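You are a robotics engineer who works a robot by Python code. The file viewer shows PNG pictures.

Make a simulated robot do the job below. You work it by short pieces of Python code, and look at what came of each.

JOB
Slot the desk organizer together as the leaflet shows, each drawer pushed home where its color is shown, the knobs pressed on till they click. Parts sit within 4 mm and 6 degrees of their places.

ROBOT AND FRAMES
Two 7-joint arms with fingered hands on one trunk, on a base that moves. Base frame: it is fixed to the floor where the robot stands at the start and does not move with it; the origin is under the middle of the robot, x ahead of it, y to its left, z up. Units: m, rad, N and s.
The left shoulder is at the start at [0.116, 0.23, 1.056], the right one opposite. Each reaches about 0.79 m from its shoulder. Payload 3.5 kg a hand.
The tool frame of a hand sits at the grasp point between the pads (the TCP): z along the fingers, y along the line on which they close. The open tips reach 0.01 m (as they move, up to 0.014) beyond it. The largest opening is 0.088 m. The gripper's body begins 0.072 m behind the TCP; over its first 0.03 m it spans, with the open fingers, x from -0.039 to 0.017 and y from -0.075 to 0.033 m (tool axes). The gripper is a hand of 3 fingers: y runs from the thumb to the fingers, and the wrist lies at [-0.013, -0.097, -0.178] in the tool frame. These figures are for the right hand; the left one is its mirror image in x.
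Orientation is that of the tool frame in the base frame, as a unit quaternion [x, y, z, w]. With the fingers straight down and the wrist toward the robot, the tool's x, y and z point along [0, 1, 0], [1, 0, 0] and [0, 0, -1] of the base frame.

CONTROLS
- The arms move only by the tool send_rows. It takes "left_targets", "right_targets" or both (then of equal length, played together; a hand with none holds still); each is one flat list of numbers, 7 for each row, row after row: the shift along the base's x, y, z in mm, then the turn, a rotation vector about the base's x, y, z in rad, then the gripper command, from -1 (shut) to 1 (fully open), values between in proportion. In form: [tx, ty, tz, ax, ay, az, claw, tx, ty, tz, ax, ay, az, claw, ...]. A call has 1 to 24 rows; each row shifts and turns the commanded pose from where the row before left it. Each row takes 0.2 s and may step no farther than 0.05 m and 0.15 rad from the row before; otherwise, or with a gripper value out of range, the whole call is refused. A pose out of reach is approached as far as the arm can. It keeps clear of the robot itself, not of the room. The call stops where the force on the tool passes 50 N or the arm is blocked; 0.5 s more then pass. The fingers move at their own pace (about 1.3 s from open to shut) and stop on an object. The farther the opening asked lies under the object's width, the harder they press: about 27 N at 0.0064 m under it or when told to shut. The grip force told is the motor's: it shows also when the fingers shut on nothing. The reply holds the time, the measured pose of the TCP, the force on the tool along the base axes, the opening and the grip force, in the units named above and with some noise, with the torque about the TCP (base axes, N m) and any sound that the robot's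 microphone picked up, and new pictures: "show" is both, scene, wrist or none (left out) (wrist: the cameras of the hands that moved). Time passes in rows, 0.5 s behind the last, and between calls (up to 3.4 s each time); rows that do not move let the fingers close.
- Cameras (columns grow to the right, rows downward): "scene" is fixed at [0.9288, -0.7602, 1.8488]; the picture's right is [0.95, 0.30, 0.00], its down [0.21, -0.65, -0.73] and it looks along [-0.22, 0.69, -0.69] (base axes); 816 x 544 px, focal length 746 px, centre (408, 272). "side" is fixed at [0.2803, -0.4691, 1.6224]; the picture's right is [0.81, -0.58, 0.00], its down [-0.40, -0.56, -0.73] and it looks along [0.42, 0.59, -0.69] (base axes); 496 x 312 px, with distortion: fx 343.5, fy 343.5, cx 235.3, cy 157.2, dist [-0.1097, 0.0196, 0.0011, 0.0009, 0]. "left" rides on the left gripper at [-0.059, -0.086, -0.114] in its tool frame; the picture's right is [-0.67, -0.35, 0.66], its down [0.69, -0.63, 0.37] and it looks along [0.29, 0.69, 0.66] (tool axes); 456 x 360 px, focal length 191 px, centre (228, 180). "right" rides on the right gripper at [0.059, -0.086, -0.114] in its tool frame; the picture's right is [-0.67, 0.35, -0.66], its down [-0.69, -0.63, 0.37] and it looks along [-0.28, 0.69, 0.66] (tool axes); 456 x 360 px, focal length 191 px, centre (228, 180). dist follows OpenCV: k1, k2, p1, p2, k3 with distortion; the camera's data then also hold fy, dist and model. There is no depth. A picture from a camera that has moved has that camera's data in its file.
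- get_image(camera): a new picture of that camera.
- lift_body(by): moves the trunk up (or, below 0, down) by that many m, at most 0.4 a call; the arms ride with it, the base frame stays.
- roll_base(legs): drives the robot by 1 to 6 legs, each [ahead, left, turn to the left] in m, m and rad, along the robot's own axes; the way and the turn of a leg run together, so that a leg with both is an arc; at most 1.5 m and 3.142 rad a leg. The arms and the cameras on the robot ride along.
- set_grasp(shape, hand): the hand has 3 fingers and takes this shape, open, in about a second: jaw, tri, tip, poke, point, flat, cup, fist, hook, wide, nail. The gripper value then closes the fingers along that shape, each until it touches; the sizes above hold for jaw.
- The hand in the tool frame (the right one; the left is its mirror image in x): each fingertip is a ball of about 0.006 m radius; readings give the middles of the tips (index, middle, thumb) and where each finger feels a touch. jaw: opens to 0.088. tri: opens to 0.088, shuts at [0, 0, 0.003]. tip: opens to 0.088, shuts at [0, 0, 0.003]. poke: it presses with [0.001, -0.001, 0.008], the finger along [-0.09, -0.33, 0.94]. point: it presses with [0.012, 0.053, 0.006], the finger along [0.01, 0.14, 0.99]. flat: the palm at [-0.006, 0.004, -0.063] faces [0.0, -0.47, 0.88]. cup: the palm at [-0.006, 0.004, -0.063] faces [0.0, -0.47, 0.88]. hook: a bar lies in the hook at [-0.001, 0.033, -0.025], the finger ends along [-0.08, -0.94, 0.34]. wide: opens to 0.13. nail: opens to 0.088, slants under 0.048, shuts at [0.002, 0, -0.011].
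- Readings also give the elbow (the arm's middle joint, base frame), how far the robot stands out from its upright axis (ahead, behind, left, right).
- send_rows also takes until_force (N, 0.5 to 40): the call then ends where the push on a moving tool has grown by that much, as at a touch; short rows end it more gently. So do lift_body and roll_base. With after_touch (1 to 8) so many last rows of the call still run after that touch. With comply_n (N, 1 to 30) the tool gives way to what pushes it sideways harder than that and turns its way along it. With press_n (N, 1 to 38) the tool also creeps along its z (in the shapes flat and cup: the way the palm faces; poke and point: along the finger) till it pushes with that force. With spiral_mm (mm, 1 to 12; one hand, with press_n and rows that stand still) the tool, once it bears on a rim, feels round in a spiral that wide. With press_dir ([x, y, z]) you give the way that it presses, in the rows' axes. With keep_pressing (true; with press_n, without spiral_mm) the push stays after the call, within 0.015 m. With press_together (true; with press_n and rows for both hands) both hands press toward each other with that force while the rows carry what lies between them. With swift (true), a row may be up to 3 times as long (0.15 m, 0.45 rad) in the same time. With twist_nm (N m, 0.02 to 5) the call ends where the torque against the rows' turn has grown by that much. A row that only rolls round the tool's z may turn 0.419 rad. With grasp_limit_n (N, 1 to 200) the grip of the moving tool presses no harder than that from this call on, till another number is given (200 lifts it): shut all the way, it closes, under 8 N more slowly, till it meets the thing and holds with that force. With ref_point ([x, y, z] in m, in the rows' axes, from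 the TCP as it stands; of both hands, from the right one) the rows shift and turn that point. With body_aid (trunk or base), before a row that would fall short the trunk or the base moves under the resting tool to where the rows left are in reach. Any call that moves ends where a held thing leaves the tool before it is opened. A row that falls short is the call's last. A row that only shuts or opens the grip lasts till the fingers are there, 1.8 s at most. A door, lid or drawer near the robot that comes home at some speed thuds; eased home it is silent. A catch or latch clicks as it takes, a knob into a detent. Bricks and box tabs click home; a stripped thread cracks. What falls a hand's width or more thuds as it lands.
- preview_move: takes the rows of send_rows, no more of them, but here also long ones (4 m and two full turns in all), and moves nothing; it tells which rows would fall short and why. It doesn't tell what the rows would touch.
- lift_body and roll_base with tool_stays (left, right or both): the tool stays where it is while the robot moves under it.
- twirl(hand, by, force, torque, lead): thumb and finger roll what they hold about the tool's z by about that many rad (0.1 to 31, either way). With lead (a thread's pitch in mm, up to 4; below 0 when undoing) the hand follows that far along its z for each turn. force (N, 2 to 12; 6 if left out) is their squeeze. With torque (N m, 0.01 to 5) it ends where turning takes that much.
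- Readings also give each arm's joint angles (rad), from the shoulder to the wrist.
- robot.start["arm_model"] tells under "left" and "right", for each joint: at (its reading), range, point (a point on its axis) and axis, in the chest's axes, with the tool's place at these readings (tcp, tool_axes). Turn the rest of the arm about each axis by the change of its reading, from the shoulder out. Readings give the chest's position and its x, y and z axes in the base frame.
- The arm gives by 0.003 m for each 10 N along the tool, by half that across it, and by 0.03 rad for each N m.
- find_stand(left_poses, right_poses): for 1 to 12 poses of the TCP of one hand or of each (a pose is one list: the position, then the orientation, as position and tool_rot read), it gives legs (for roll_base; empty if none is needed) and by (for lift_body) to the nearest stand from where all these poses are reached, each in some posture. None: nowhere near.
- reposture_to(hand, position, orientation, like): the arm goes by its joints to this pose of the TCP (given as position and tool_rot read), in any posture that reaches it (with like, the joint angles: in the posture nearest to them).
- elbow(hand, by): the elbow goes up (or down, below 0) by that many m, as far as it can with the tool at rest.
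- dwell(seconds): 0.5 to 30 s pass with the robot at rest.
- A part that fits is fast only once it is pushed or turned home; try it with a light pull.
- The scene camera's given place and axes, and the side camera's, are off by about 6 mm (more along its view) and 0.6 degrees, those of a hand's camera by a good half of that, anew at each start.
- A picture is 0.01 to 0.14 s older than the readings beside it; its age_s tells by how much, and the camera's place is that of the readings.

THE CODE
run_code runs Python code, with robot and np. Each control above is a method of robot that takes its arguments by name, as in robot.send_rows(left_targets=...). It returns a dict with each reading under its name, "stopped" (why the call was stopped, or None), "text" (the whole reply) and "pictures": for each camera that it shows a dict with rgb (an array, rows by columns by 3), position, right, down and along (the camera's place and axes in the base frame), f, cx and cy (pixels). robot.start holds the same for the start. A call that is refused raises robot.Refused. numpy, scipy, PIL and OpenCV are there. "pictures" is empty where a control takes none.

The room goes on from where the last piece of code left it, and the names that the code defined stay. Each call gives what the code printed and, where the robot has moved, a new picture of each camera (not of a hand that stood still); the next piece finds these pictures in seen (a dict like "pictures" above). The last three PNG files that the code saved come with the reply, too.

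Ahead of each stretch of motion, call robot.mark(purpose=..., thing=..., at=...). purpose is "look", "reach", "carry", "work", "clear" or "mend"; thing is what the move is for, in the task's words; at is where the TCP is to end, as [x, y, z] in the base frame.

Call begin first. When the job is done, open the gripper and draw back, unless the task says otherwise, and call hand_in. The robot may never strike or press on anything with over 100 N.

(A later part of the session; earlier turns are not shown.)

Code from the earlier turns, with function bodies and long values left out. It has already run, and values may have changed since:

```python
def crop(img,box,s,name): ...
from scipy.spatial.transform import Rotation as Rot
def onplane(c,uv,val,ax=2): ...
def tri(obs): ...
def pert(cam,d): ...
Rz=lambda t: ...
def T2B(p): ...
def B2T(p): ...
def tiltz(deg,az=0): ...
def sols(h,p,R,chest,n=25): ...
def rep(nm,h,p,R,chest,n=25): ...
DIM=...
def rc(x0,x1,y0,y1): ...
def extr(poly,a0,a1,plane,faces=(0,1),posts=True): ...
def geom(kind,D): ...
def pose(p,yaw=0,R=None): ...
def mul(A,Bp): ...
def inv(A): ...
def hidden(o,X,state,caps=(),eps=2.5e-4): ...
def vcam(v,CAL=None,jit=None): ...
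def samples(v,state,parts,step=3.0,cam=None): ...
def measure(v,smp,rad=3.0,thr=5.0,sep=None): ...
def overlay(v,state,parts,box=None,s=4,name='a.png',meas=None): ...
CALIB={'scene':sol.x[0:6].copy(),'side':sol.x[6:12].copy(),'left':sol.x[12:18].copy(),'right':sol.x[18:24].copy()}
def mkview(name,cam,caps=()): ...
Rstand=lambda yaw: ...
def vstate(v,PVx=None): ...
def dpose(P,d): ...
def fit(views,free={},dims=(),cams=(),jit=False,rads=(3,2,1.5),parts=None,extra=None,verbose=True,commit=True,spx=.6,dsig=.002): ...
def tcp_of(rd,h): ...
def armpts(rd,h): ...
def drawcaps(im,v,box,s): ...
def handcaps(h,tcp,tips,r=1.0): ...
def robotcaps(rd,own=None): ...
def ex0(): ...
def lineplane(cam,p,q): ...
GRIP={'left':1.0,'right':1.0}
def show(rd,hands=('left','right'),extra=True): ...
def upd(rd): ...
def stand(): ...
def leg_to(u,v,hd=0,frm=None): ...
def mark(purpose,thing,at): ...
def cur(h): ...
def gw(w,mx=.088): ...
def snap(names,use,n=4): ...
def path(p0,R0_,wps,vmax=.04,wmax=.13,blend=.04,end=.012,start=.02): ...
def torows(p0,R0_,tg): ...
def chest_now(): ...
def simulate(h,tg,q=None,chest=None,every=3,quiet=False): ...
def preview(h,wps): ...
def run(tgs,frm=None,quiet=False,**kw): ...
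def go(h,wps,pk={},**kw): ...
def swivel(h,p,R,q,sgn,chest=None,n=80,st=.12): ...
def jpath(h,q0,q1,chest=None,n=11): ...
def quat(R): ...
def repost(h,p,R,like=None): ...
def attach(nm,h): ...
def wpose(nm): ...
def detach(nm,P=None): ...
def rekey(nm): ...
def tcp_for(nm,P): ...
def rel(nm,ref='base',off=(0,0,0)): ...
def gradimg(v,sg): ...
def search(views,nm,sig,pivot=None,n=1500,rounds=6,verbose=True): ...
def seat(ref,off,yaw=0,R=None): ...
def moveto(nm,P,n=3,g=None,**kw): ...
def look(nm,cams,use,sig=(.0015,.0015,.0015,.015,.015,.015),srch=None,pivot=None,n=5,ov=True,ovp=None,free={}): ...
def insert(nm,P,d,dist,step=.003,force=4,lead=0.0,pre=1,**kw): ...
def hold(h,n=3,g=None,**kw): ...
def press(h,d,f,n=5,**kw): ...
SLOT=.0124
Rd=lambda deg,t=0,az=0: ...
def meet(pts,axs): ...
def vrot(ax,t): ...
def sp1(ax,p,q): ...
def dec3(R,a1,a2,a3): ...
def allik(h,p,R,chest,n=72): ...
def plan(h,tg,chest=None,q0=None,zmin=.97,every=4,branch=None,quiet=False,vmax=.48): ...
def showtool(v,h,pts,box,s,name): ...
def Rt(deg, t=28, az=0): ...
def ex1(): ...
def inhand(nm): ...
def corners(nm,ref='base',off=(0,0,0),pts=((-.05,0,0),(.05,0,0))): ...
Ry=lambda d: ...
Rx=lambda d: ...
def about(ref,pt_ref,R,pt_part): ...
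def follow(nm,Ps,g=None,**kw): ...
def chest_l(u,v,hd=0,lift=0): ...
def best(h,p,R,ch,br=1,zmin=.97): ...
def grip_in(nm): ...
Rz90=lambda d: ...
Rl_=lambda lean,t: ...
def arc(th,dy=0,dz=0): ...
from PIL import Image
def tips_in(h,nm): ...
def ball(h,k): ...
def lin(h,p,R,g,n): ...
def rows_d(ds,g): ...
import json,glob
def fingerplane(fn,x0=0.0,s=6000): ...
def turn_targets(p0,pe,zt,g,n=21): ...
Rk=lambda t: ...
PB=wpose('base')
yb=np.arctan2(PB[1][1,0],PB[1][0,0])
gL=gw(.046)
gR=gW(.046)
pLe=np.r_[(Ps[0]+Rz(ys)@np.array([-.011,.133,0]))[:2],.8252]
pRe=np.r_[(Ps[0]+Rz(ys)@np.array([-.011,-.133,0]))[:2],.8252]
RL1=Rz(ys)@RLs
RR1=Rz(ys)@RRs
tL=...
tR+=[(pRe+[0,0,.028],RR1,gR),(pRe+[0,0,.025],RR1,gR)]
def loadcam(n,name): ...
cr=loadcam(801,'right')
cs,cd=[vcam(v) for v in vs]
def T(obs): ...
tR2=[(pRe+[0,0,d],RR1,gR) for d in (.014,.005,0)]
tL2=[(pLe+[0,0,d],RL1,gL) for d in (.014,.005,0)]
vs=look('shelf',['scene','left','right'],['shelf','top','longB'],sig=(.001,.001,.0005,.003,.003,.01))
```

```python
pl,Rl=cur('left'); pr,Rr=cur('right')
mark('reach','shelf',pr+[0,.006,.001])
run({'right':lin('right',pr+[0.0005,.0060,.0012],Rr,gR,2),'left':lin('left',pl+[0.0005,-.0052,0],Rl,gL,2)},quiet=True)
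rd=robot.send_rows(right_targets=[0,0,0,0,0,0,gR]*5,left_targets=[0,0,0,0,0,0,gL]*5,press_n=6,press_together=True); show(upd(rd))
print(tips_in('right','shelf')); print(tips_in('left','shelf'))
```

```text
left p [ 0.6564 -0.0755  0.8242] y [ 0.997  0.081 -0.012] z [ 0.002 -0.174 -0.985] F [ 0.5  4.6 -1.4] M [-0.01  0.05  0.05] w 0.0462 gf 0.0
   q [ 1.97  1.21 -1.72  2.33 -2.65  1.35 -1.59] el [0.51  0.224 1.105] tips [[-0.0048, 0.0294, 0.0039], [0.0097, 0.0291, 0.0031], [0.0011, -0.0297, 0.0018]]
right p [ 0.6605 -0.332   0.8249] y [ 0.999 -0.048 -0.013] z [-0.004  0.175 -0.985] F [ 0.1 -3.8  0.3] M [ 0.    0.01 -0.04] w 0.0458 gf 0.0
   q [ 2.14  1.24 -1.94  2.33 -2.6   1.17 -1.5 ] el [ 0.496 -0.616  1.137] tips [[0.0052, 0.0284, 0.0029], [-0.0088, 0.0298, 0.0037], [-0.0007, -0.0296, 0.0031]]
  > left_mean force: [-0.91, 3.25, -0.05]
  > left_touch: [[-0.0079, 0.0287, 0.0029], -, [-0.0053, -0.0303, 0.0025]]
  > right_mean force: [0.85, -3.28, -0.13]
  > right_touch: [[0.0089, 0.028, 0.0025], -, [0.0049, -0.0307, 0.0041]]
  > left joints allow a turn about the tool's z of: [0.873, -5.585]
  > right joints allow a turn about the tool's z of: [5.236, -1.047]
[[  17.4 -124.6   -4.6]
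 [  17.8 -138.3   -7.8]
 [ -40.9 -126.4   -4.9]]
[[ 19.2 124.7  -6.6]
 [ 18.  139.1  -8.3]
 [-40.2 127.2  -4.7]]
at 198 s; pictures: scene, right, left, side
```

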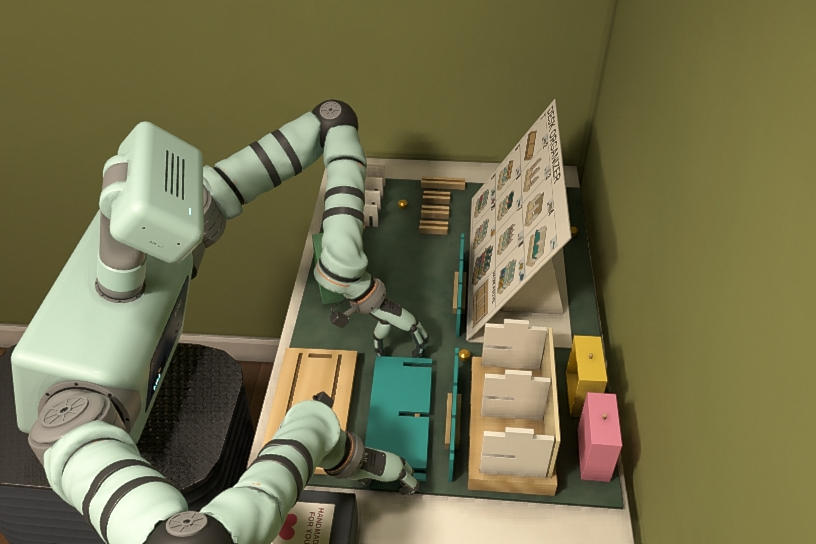

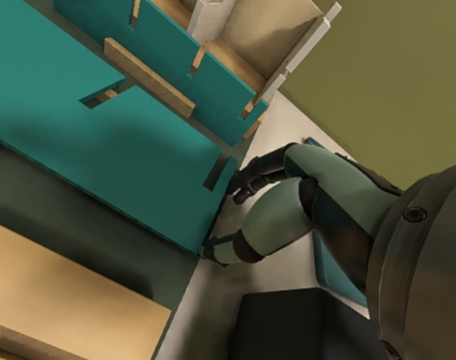

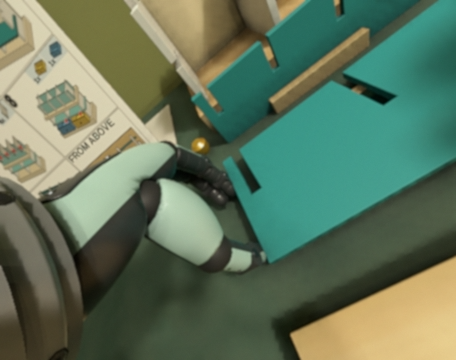

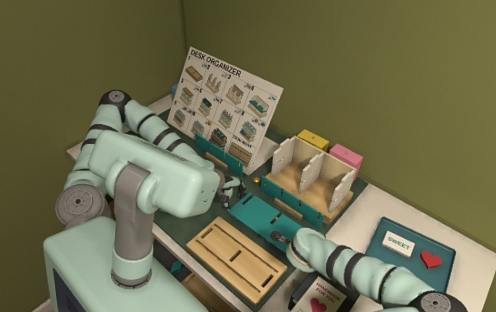

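```python
def both(nm,Ps,f=6,quiet=False,**kw):
    P0=wpose(nm); rows=[]; p,R=P0
    for q,Q in Ps:
        rows.append(list(T2B(q-p)*1e3)+list(T2B(Rot.from_matrix(Q@R.T).as_rotvec()))); p,R=q,Q
    rp=[float(x) for x in T2B(P0[0]-cur('right')[0])]
    rd=robot.send_rows(right_targets=[float(x) for r in rows for x in r+[GRIP['right']]],left_targets=[float(x) for r in rows for x in r+[GRIP['left']]],press_n=f,press_together=True,ref_point=rp,**kw)
    m=upd(rd)
    if not quiet: show(m)
    return m
print(wpose('longB')[0][2]+DIM['lH'],[ (wpose(k)[0]).round(4) for k in ('up1','up2','up3')])
attach('shelf','right'); P0=wpose('shelf')
ZS=PB[0][2]-SLOT+DIM['uz']+DIM['hT']/2; print(ZS)
mark('carry','shelf',cur('right')[0]+[0.184,0,ZS-P0[0][2]])
m=both('shelf',[(P0[0]+[0,0,d],P0[1]) for d in (.002,.006,.012)])
vs=look('shelf',['scene','left','right'],['shelf','top','longB'],sig=(.002,.002,.002,.02,.02,.02),ov=False)
print(wpose('shelf')); print(tips_in('right','shelf')); print(tips_in('left','shelf'))
```

```text
0.8731894466682592 [array([ 0.8528, -0.3085,  0.829 ]), array([ 0.853 , -0.2034,  0.829 ]), array([ 0.8532, -0.0983,  0.829 ])]
0.8949931338374001
left p [ 0.6558 -0.0755  0.8357] y [ 0.996  0.084 -0.011] z [ 0.004 -0.172 -0.985] F [-0.3  7.6 -0.9] M [0.01 0.01 0.16] w 0.0464 gf 0.1
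   q [ 1.99  1.22 -1.7   2.34 -2.61  1.36 -1.61] el [0.508 0.225 1.113] tips [[-0.0048, 0.0294, 0.0039], [0.0097, 0.0291, 0.0031], [0.0004, -0.0298, 0.0028]]
right p [ 0.6597 -0.3314  0.8358] y [ 0.999 -0.053 -0.015] z [-0.005  0.177 -0.984] F [-0.6 -8.3 -0.6] M [-0.01  0.03 -0.04] w 0.0458 gf 0.1
   q [ 2.17  1.25 -1.93  2.34 -2.56  1.18 -1.53] el [ 0.495 -0.618  1.144] tips [[0.0052, 0.0284, 0.0029], [-0.0088, 0.0298, 0.0037], [-0.0012, -0.0302, 0.0016]]
  > left_touch: [[-0.0084, 0.0293, 0.0029], -, [-0.0051, -0.0304, 0.003]]
  > right_touch: [[0.0084, 0.0293, 0.0027], -, [0.0038, -0.0298, 0.0034]]
  > left joints allow a turn about the tool's z of: [0.873, -5.585]
  > right joints allow a turn about the tool's z of: [5.236, -0.873]
views: [('scene', 238, 0.15), ('left', 337, 0.15), ('right', 397, 0.16)]
shelf#119 [0.1272 0.0025 0.0197] rv [126.  117.1   9.5] moved [-0.  -0.2 -0.4 -0.5  0.1 -0.3] sd [0.1 0.1 0.2 0.2 0.1 0.1]
(array([ 0.6689, -0.203 ,  0.8387]), array([[ 0.9998, -0.0185, -0.0093],
       [ 0.0184,  0.9998, -0.0039],
       [ 0.0093,  0.0037,  0.9999]]))
[[  17.  -124.6   -5. ]
 [  17.4 -138.3   -8.2]
 [ -41.9 -126.9   -3.4]]
[[ 18.8 124.3  -7. ]
 [ 17.6 138.6  -8.8]
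 [-40.6 125.7  -5.6]]
at 199 s; pictures: scene, right, left, side
```

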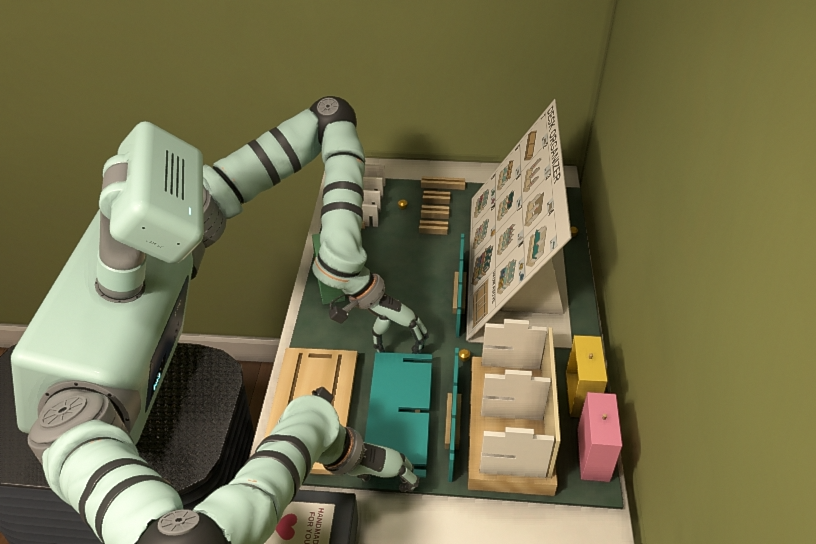

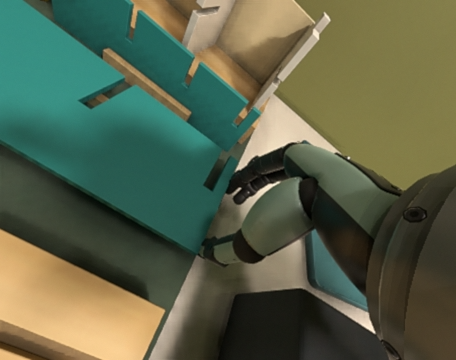

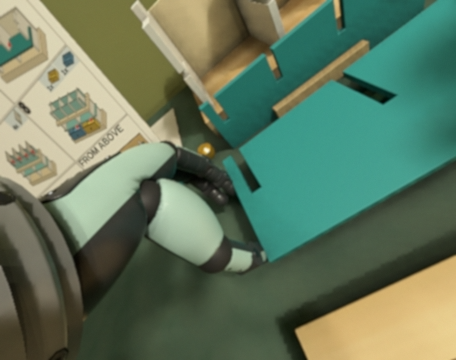

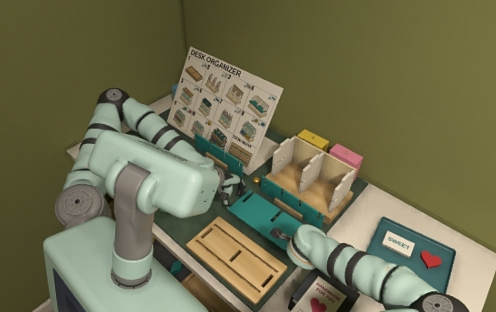

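```python
P0=wpose('shelf'); Rb=Rz(yb); Pe=PB[0]+Rb@np.array([-.105,0,0]); Pe[2]=ZS
tg=path(P0[0],P0[1],[((0.672,Pe[1],ZS-.004),Rb,0),((0.70,Pe[1],ZS),Rb,0),(Pe,Rb,0)],vmax=.018,wmax=.05,blend=.02,start=.008,end=.004)
for t in tg: print(t[0].round(4))
m=both('shelf',[(t[0],t[1]) for t in tg])
vs=look('shelf',['scene','side','left','right'],['shelf','up1','up2','up3','back','base'],sig=(.002,.002,.002,.02,.02,.02),ov=False)
rel('shelf','base',(0,0,ZS-PB[0][2])); print(tips_in('right','shelf')); print(tips_in('left','shelf'))
for v,fn in zip([vs[0],vs[2],vs[3]],('a.png','b.png','c.png')):
    overlay(v,vstate(v),['shelf','up1','up2','up3'],box={'scene':(400,290,580,510),'left':(150,20,456,300),'right':(0,20,306,300)}[v['name']],s=5 if v['name']=='scene' else 4,name=fn)
```

```text
[ 0.6694 -0.2031  0.8463]
[ 0.6704 -0.2031  0.8633]
[ 0.673  -0.2032  0.8789]
[ 0.6811 -0.2032  0.8894]
[ 0.6953 -0.2032  0.8938]
[ 0.7123 -0.2032  0.8948]
[ 0.7294 -0.2032  0.895 ]
[ 0.7445 -0.2032  0.895 ]
[ 0.7483 -0.2032  0.895 ]
left p [ 0.7406 -0.0762  0.8918] y [ 0.998  0.057 -0.02 ] z [-0.01  -0.174 -0.985] F [ 0.5  4.6 -0.7] M [0.02 0.05 0.06] w 0.0411 gf 1.1
   q [ 2.06  1.19 -1.62  2.   -2.29  1.25 -1.94] el [0.51  0.212 1.127] tips [[-0.0041, 0.0277, 0.0028], [0.0097, 0.028, 0.0032], [0.0011, -0.0265, 0.0017]]
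right p [ 0.7375 -0.332   0.8933] y [ 0.998 -0.066 -0.018] z [-0.006  0.17  -0.985] F [-0.2 -4.2 -0.1] M [-0.03  0.02 -0.04] w 0.0458 gf 0.1
   q [ 2.24  1.21 -1.86  2.03 -2.21  1.1  -1.85] el [ 0.498 -0.601  1.16 ] tips [[0.0052, 0.0284, 0.0029], [-0.0088, 0.0298, 0.0037], [-0.0008, -0.0301, 0.0033]]
  > left_touch: [[-0.0081, 0.0273, 0.0029], -, [-0.005, -0.026, 0.0031]]
  > right_touch: [[0.0101, 0.0289, 0.0025], -, [0.0044, -0.03, 0.0027]]
  > left joints allow a turn about the tool's z of: [0.698, -5.411]
  > right joints allow a turn about the tool's z of: [5.236, -0.698]
views: [('scene', 478, 0.24), ('side', 72, 0.11), ('left', 433, 0.3), ('right', 482, 0.22)]
shelf#120 [0.1288 0.0017 0.0194] rv [125.9 117.1  10. ] moved [ 1.6 -0.7 -0.3  0.2 -0.3  0.1] sd [0.1 0.1 0.2 0.2 0.1 0.1]
shelf in base mm [-105.42    1.02    0.95] deg [-0.42 -0.12  0.35]
[[  17.7 -126.1   -6.1]
 [  18.1 -139.8   -9.4]
 [ -41.1 -127.8   -6.4]]
[[ 21.  123.   -5.9]
 [ 20.6 136.6  -8.6]
 [-33.4 125.4  -4.5]]
at 202 s; pictures: scene, right, left, side, a.png, b.png, c.png
```

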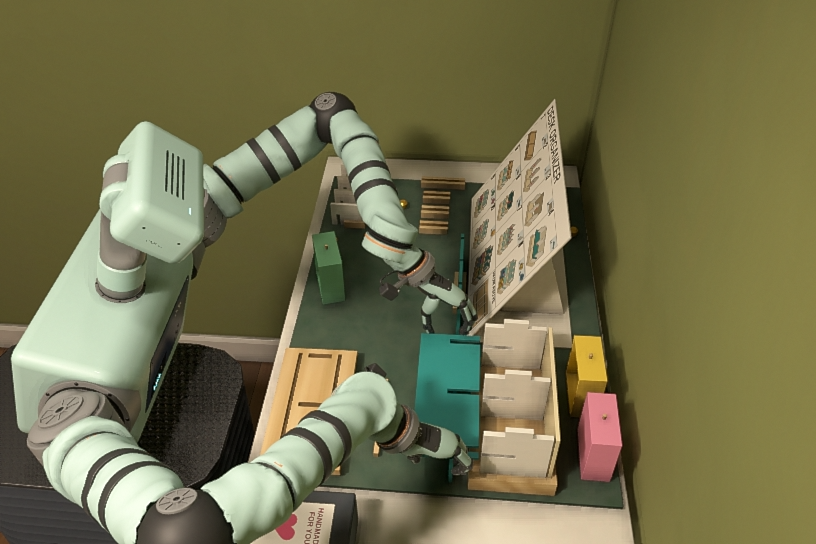

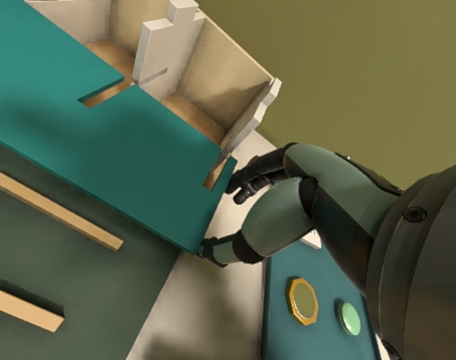

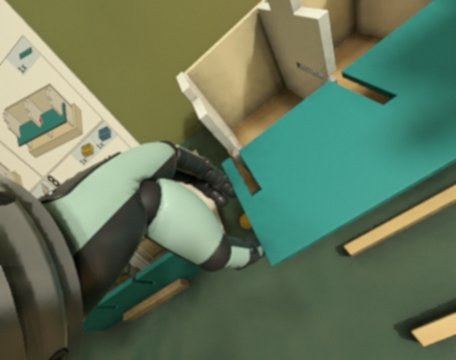

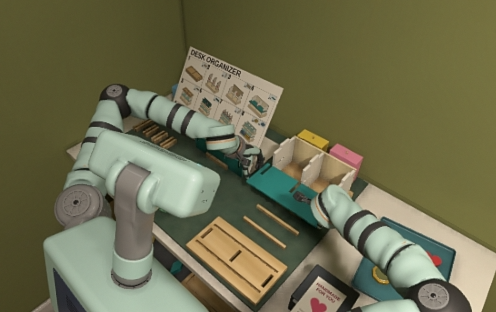

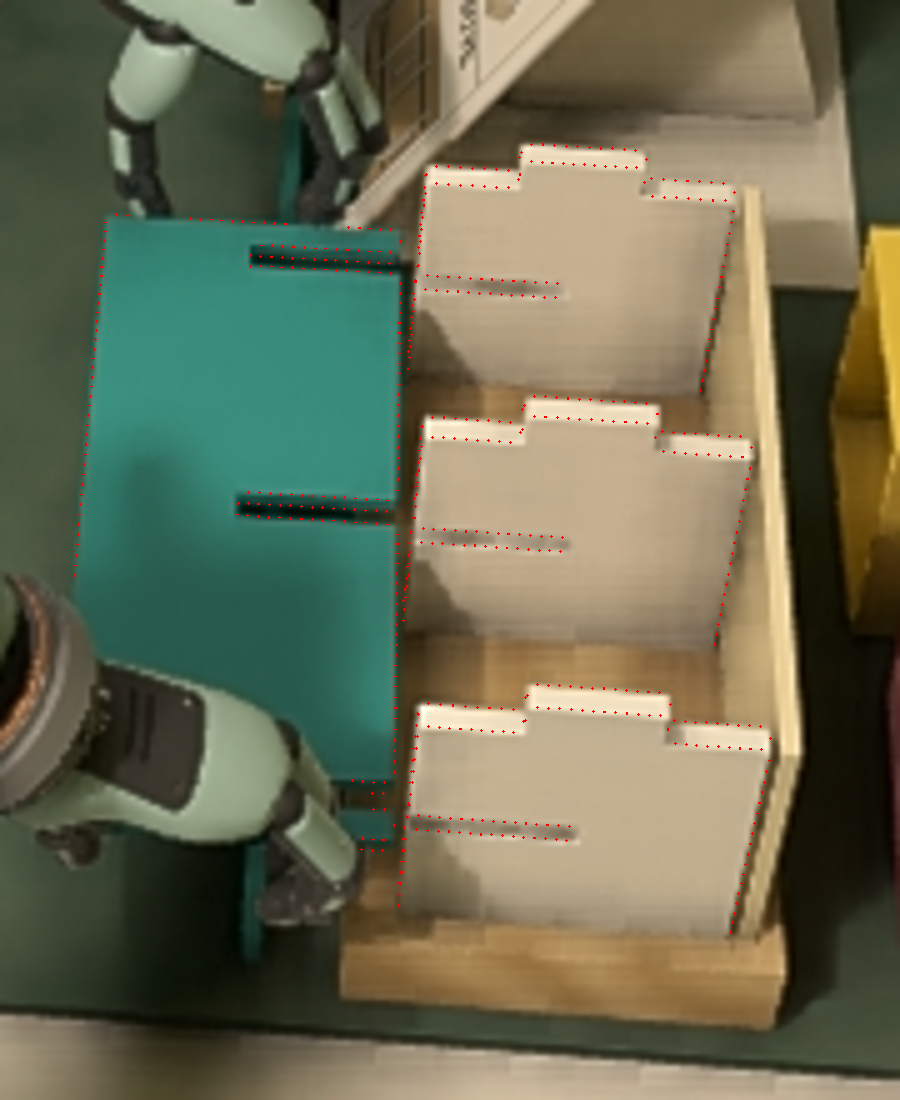

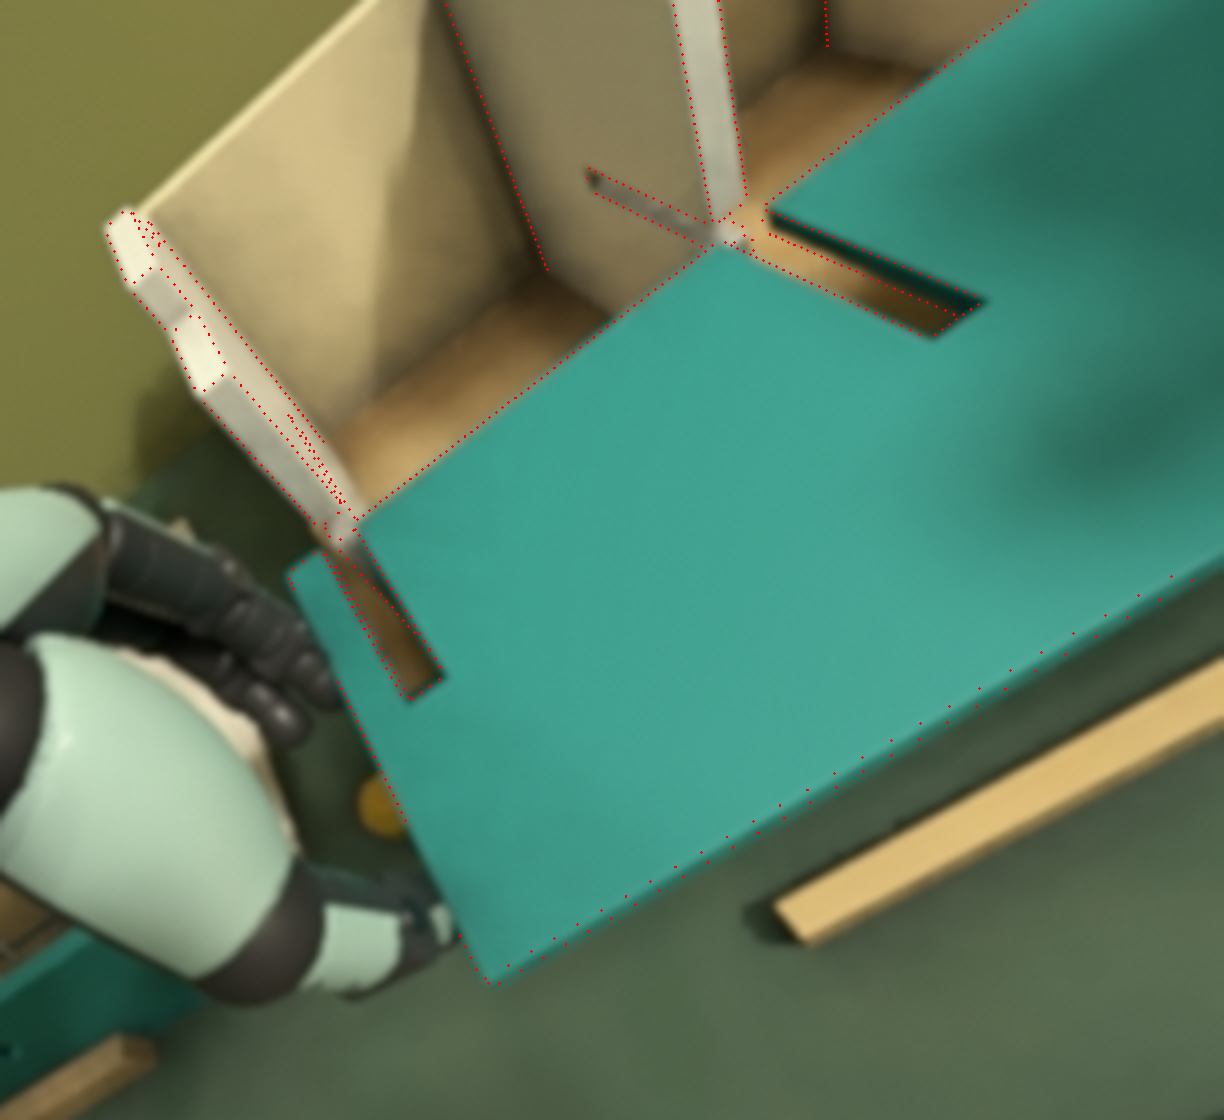

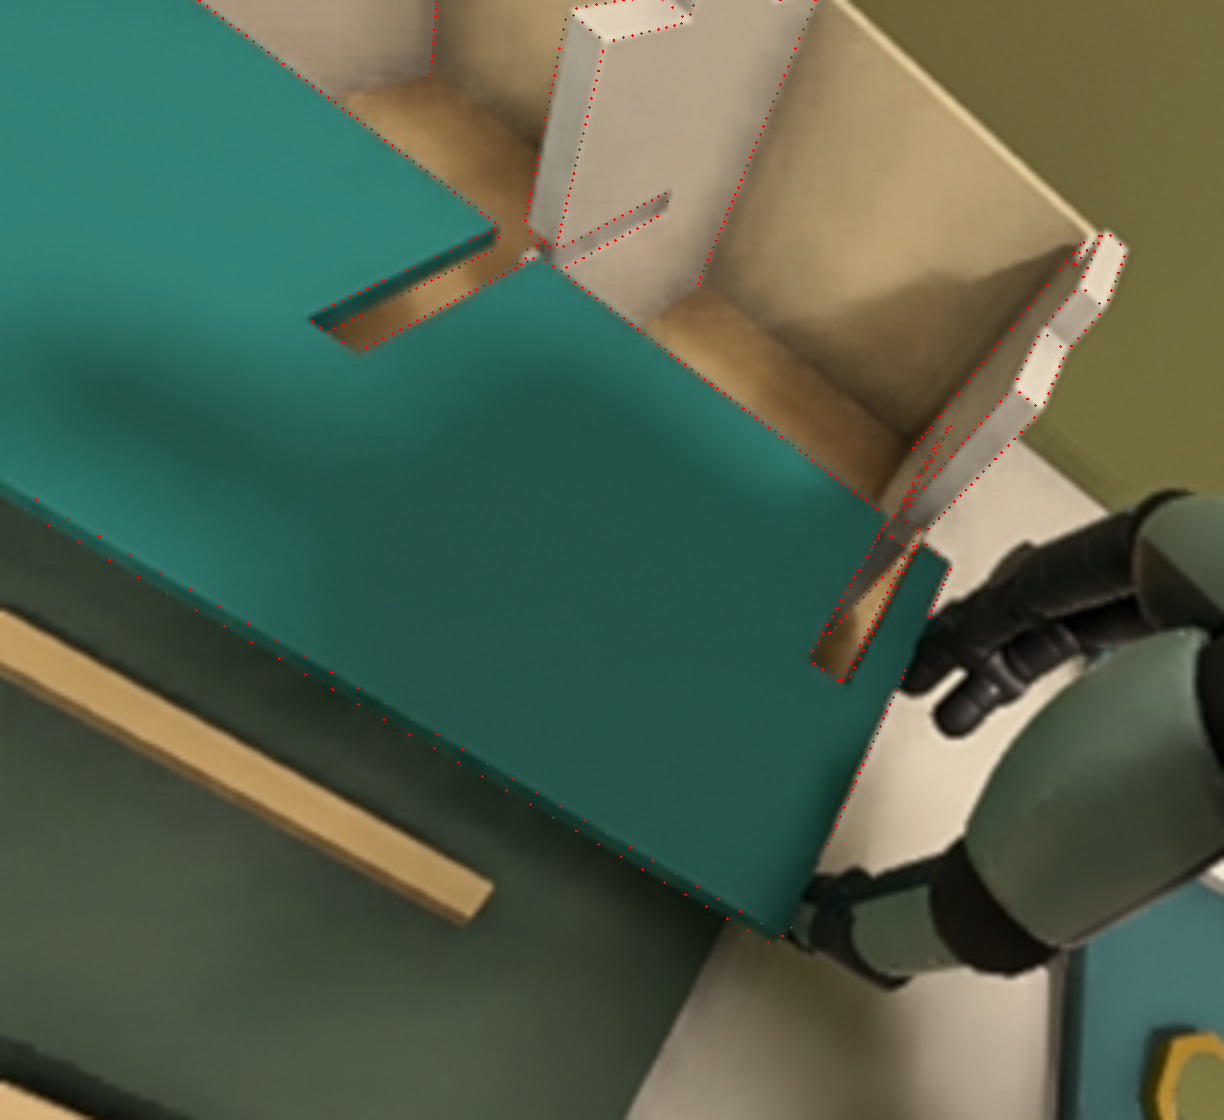

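```python
def SP(x,y=0,z=0,R=None):
    p=PB[0]+Rb@np.array([x,y,0]); p[2]=ZS+z; return (p,Rb if R is None else R)
mark('work','shelf',cur('right')[0]+[0.105,0,0])
m=both('shelf',[SP(-.1045),SP(-.103),SP(-.100),SP(-.097),SP(-.093),SP(-.089),SP(-.085)])
vs=look('shelf',['scene','left','right'],['shelf','up1','up2','up3','back','base'],sig=(.002,.002,.002,.02,.02,.02),ov=False)
rel('shelf','base',(0,0,ZS-PB[0][2])); print(tips_in('right','shelf')); print(tips_in('left','shelf'))
def ovs():
    for v,fn in zip([v for v in vs if v['name']!='side'],('a.png','b.png','c.png')):
        overlay(v,vstate(v),['shelf','up1','up2','up3'],box={'scene':(400,290,580,510),'left':(150,20,456,300),'right':(0,20,306,300)}[v['name']],s=5 if v['name']=='scene' else 4,name=fn)
ovs()
```

```text
left p [ 0.7606 -0.0773  0.8928] y [ 0.999  0.052 -0.018] z [-0.01  -0.163 -0.987] F [ 0.6  5.4 -0.5] M [-0.02 -0.01  0.08] w 0.0443 gf 0.5
   q [ 2.06  1.15 -1.62  1.91 -2.26  1.23 -2.  ] el [0.518 0.203 1.125] tips [[-0.0043, 0.0289, 0.0029], [0.0089, 0.0283, 0.0027], [0.0022, -0.028, 0.0019]]
right p [ 0.7563 -0.3313  0.892 ] y [ 0.997 -0.077 -0.021] z [-0.007  0.176 -0.984] F [-1.  -5.4 -0.5] M [-0.03  0.05 -0.03] w 0.0455 gf 0.0
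   q [ 2.21  1.18 -1.85  1.94 -2.18  1.08 -1.88] el [ 0.503 -0.595  1.154] tips [[0.0052, 0.0284, 0.0029], [-0.0088, 0.0298, 0.0037], [-0.0005, -0.0287, 0.0024]]
  > left_touch: [[-0.0063, 0.0278, 0.0034], -, [-0.0044, -0.028, 0.0029]]
  > right_touch: [[0.009, 0.0286, 0.0033], -, [0.0047, -0.0302, 0.0026]]
  > left joints allow a turn about the tool's z of: [0.698, -5.411]
  > right joints allow a turn about the tool's z of: [5.411, -0.698]
views: [('scene', 408, 0.24), ('left', 356, 0.3), ('right', 476, 0.19)]
shelf#121 [0.1274 0.0028 0.0204] rv [125.5 116.8   8.7] moved [-1.3  1.1  0.9 -1.   0.2 -0. ] sd [0.1 0.2 0.2 0.2 0.2 0.1]
shelf in base mm [-84.17   0.35  -0.79] deg [ 0.08 -0.94 -0.42]
[[  16.9 -124.8   -4.9]
 [  17.3 -138.6   -8.1]
 [ -40.4 -126.6   -3.2]]
[[ 19.3 122.5  -4.6]
 [ 17.8 135.5  -6.5]
 [-37.9 125.7  -2.7]]
at 203 s; pictures: scene, right, left, side, a.png, b.png, c.png
```

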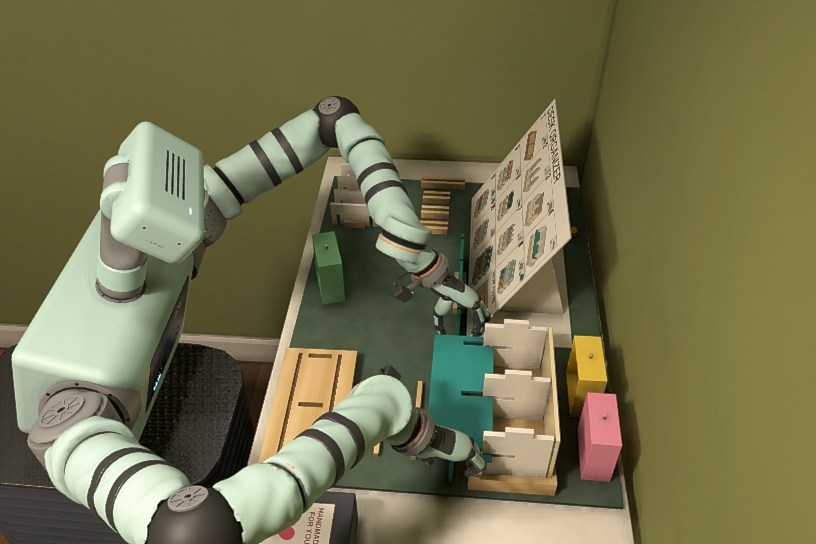

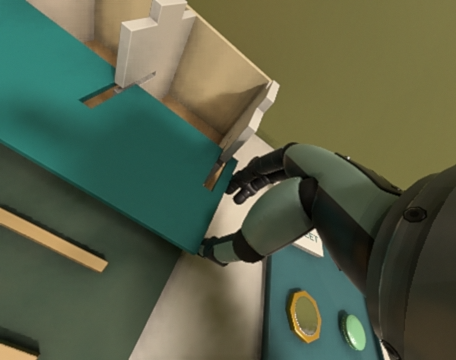

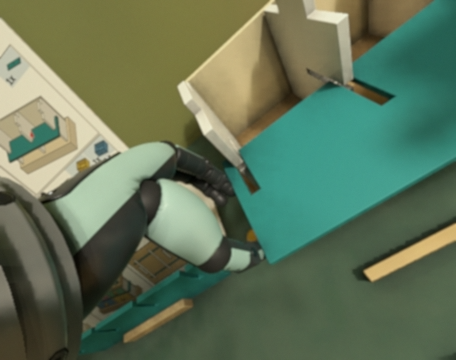

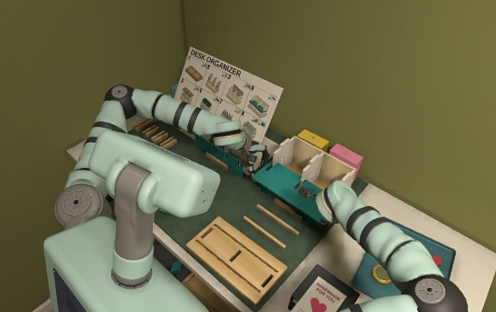

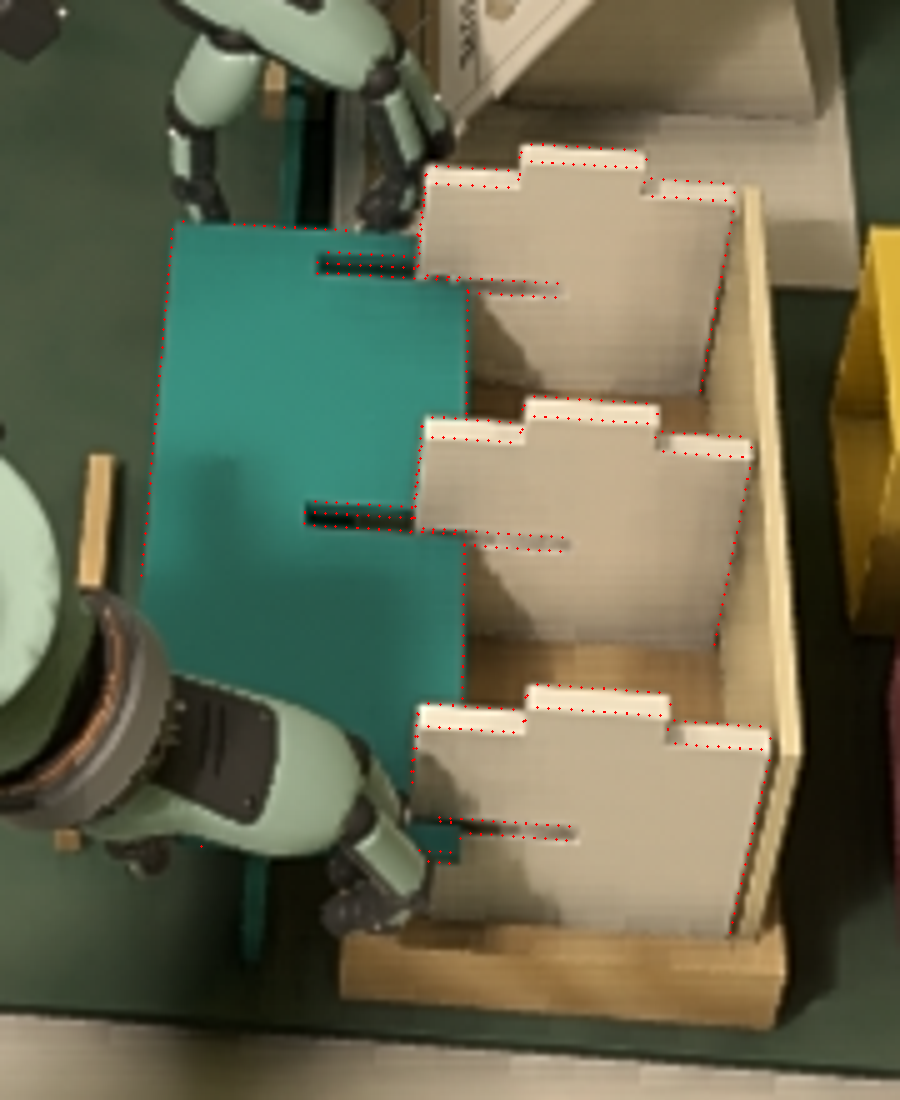

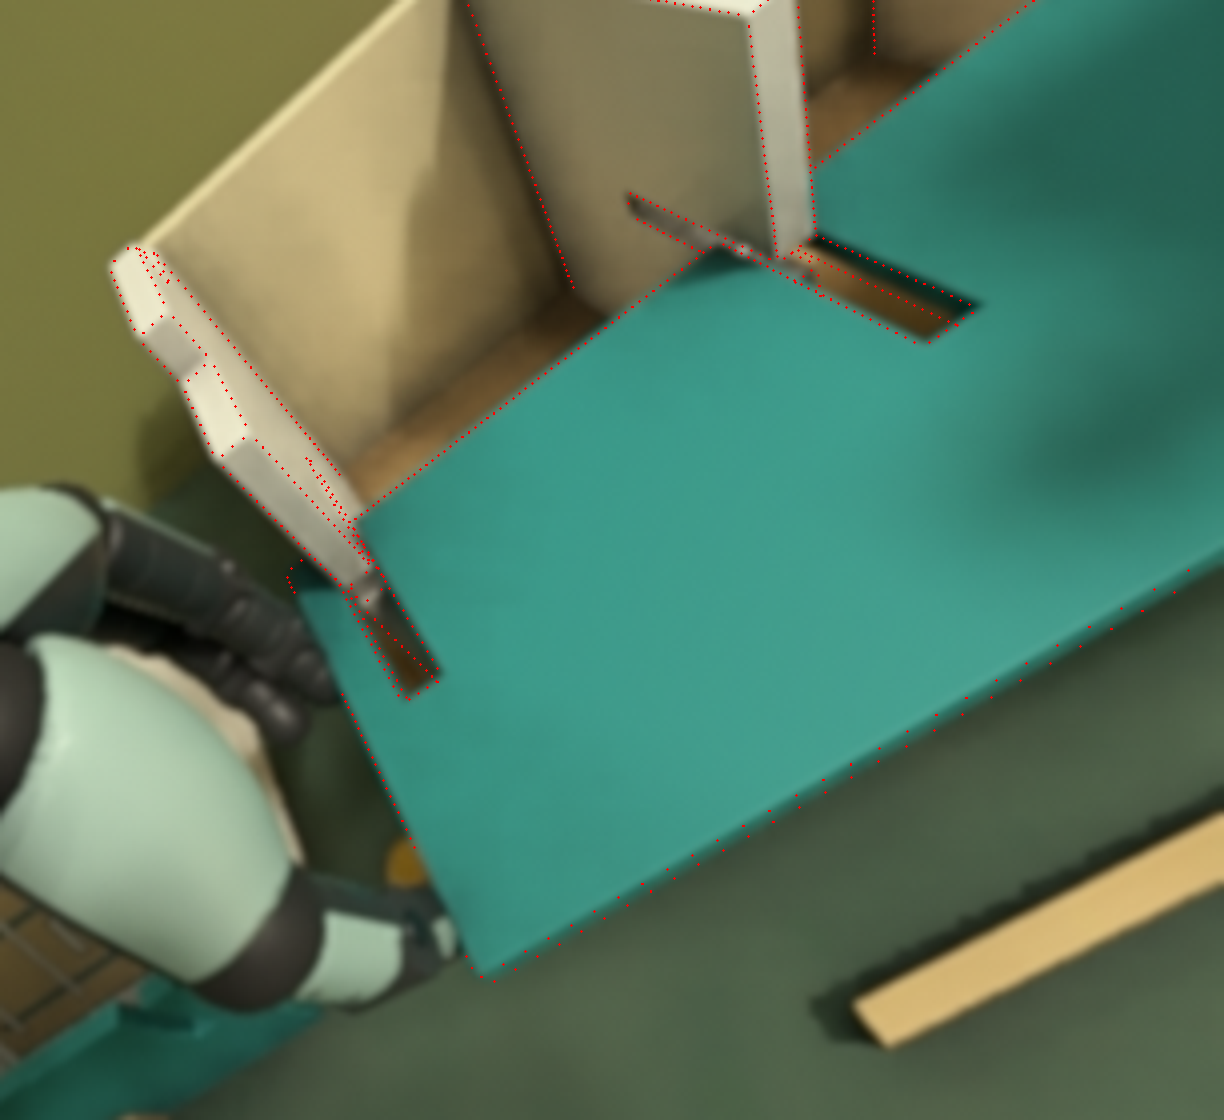

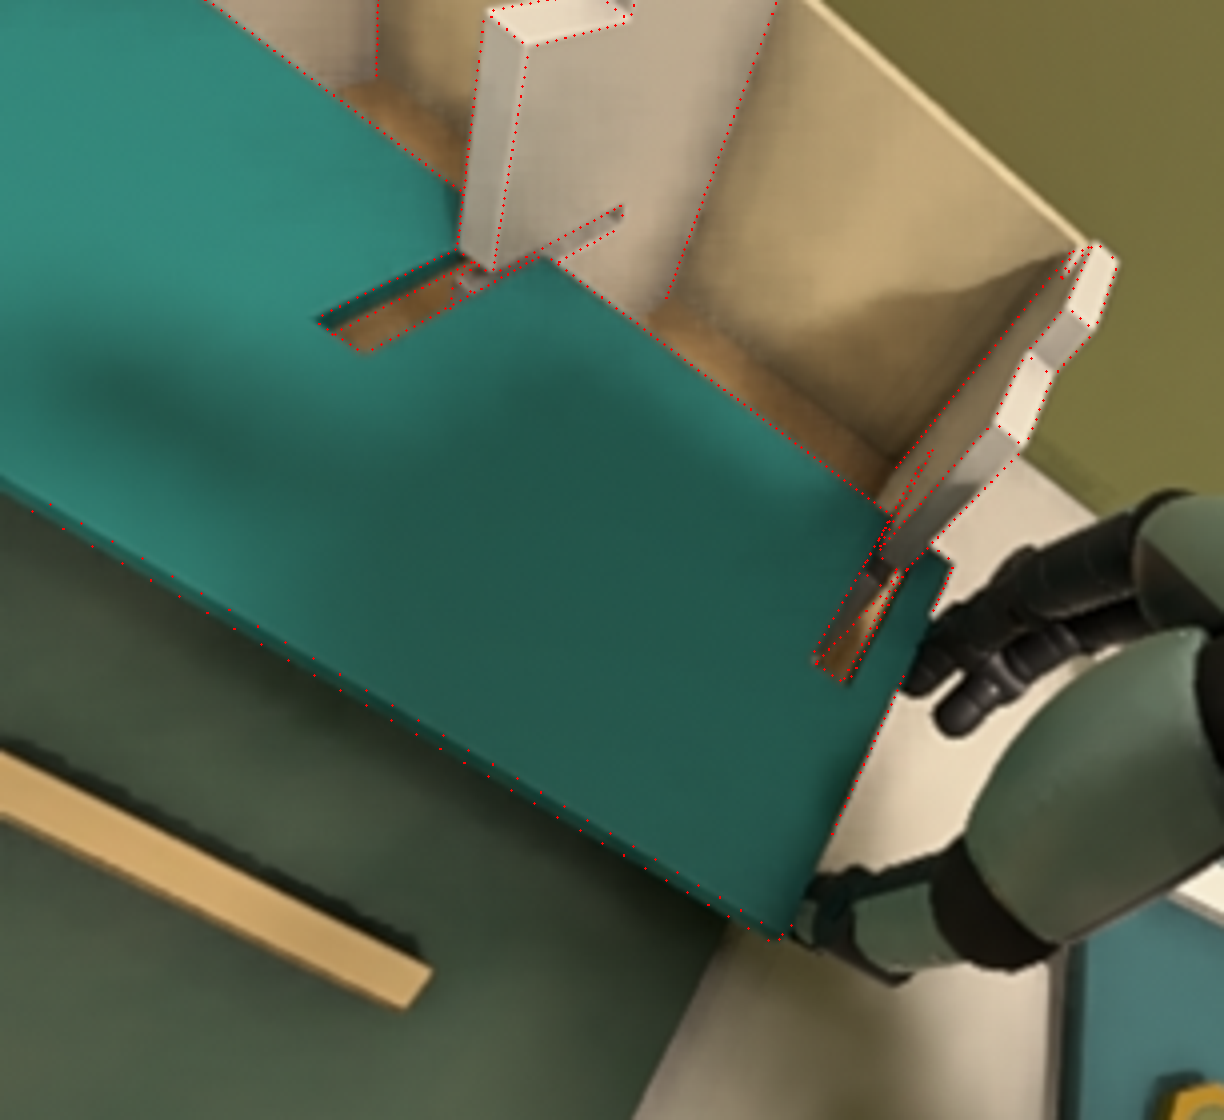

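```python
m=both('shelf',[SP(-.080),SP(-.073),SP(-.066),SP(-.060),SP(-.056),SP(-.0545)],f=7)
vs=look('shelf',['scene','left','right'],['shelf','up1','up2','up3','back','base'],sig=(.002,.002,.002,.02,.02,.02),ov=False)
rel('shelf','base',(0,0,ZS-PB[0][2])); print(tips_in('right','shelf')); print(tips_in('left','shelf'))
ovs()
```

```text
left p [ 0.7897 -0.0784  0.8929] y [ 0.998  0.059 -0.037] z [-0.026 -0.168 -0.985] F [-0.2  6.4 -0.2] M [0.   0.05 0.12] w 0.0445 gf 0.7
   q [ 2.04  1.09 -1.61  1.77 -2.19  1.2  -2.08] el [0.529 0.187 1.122] tips [[-0.0022, 0.0291, 0.0037], [0.0089, 0.0283, 0.0027], [0.0022, -0.028, 0.0019]]
right p [ 0.7879 -0.3327  0.892 ] y [ 0.997 -0.065 -0.039] z [-0.028  0.172 -0.985] F [-1.  -5.9 -0.3] M [-0.02 -0.03 -0.02] w 0.0453 gf 0.1
   q [ 2.19  1.12 -1.83  1.79 -2.08  1.04 -2.02] el [ 0.518 -0.582  1.148] tips [[0.0052, 0.0284, 0.0029], [-0.0088, 0.0298, 0.0037], [0.0001, -0.0304, 0.0022]]
  > left_touch: [[-0.007, 0.0279, 0.0027], -, [-0.0041, -0.0282, 0.0035]]
  > right_touch: [[0.0092, 0.0287, 0.0029], -, [0.0049, -0.0293, 0.0034]]
  > left joints allow a turn about the tool's z of: [0.524, -2.094]
  > right joints allow a turn about the tool's z of: [2.269, -0.524]
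views: [('scene', 323, 0.25), ('left', 316, 0.28), ('right', 413, 0.18)]
shelf#122 [0.1283 0.0023 0.0187] rv [125.3 117.    8.5] moved [ 0.9 -0.5 -1.7 -0.1  0.1  0.1] sd [0.1 0.1 0.2 0.2 0.2 0.1]
shelf in base mm [-54.56  -0.24   0.26] deg [-0.09  0.    0.17]
[[  17.6 -125.4   -6.5]
 [  18.  -139.1   -9.8]
 [ -41.4 -126.7   -4.4]]
[[ 20.1 124.1  -6.5]
 [ 18.6 135.1  -7.3]
 [-37.1 125.4  -3.4]]
at 205 s; pictures: scene, right, left, side, a.png, b.png, c.png
```

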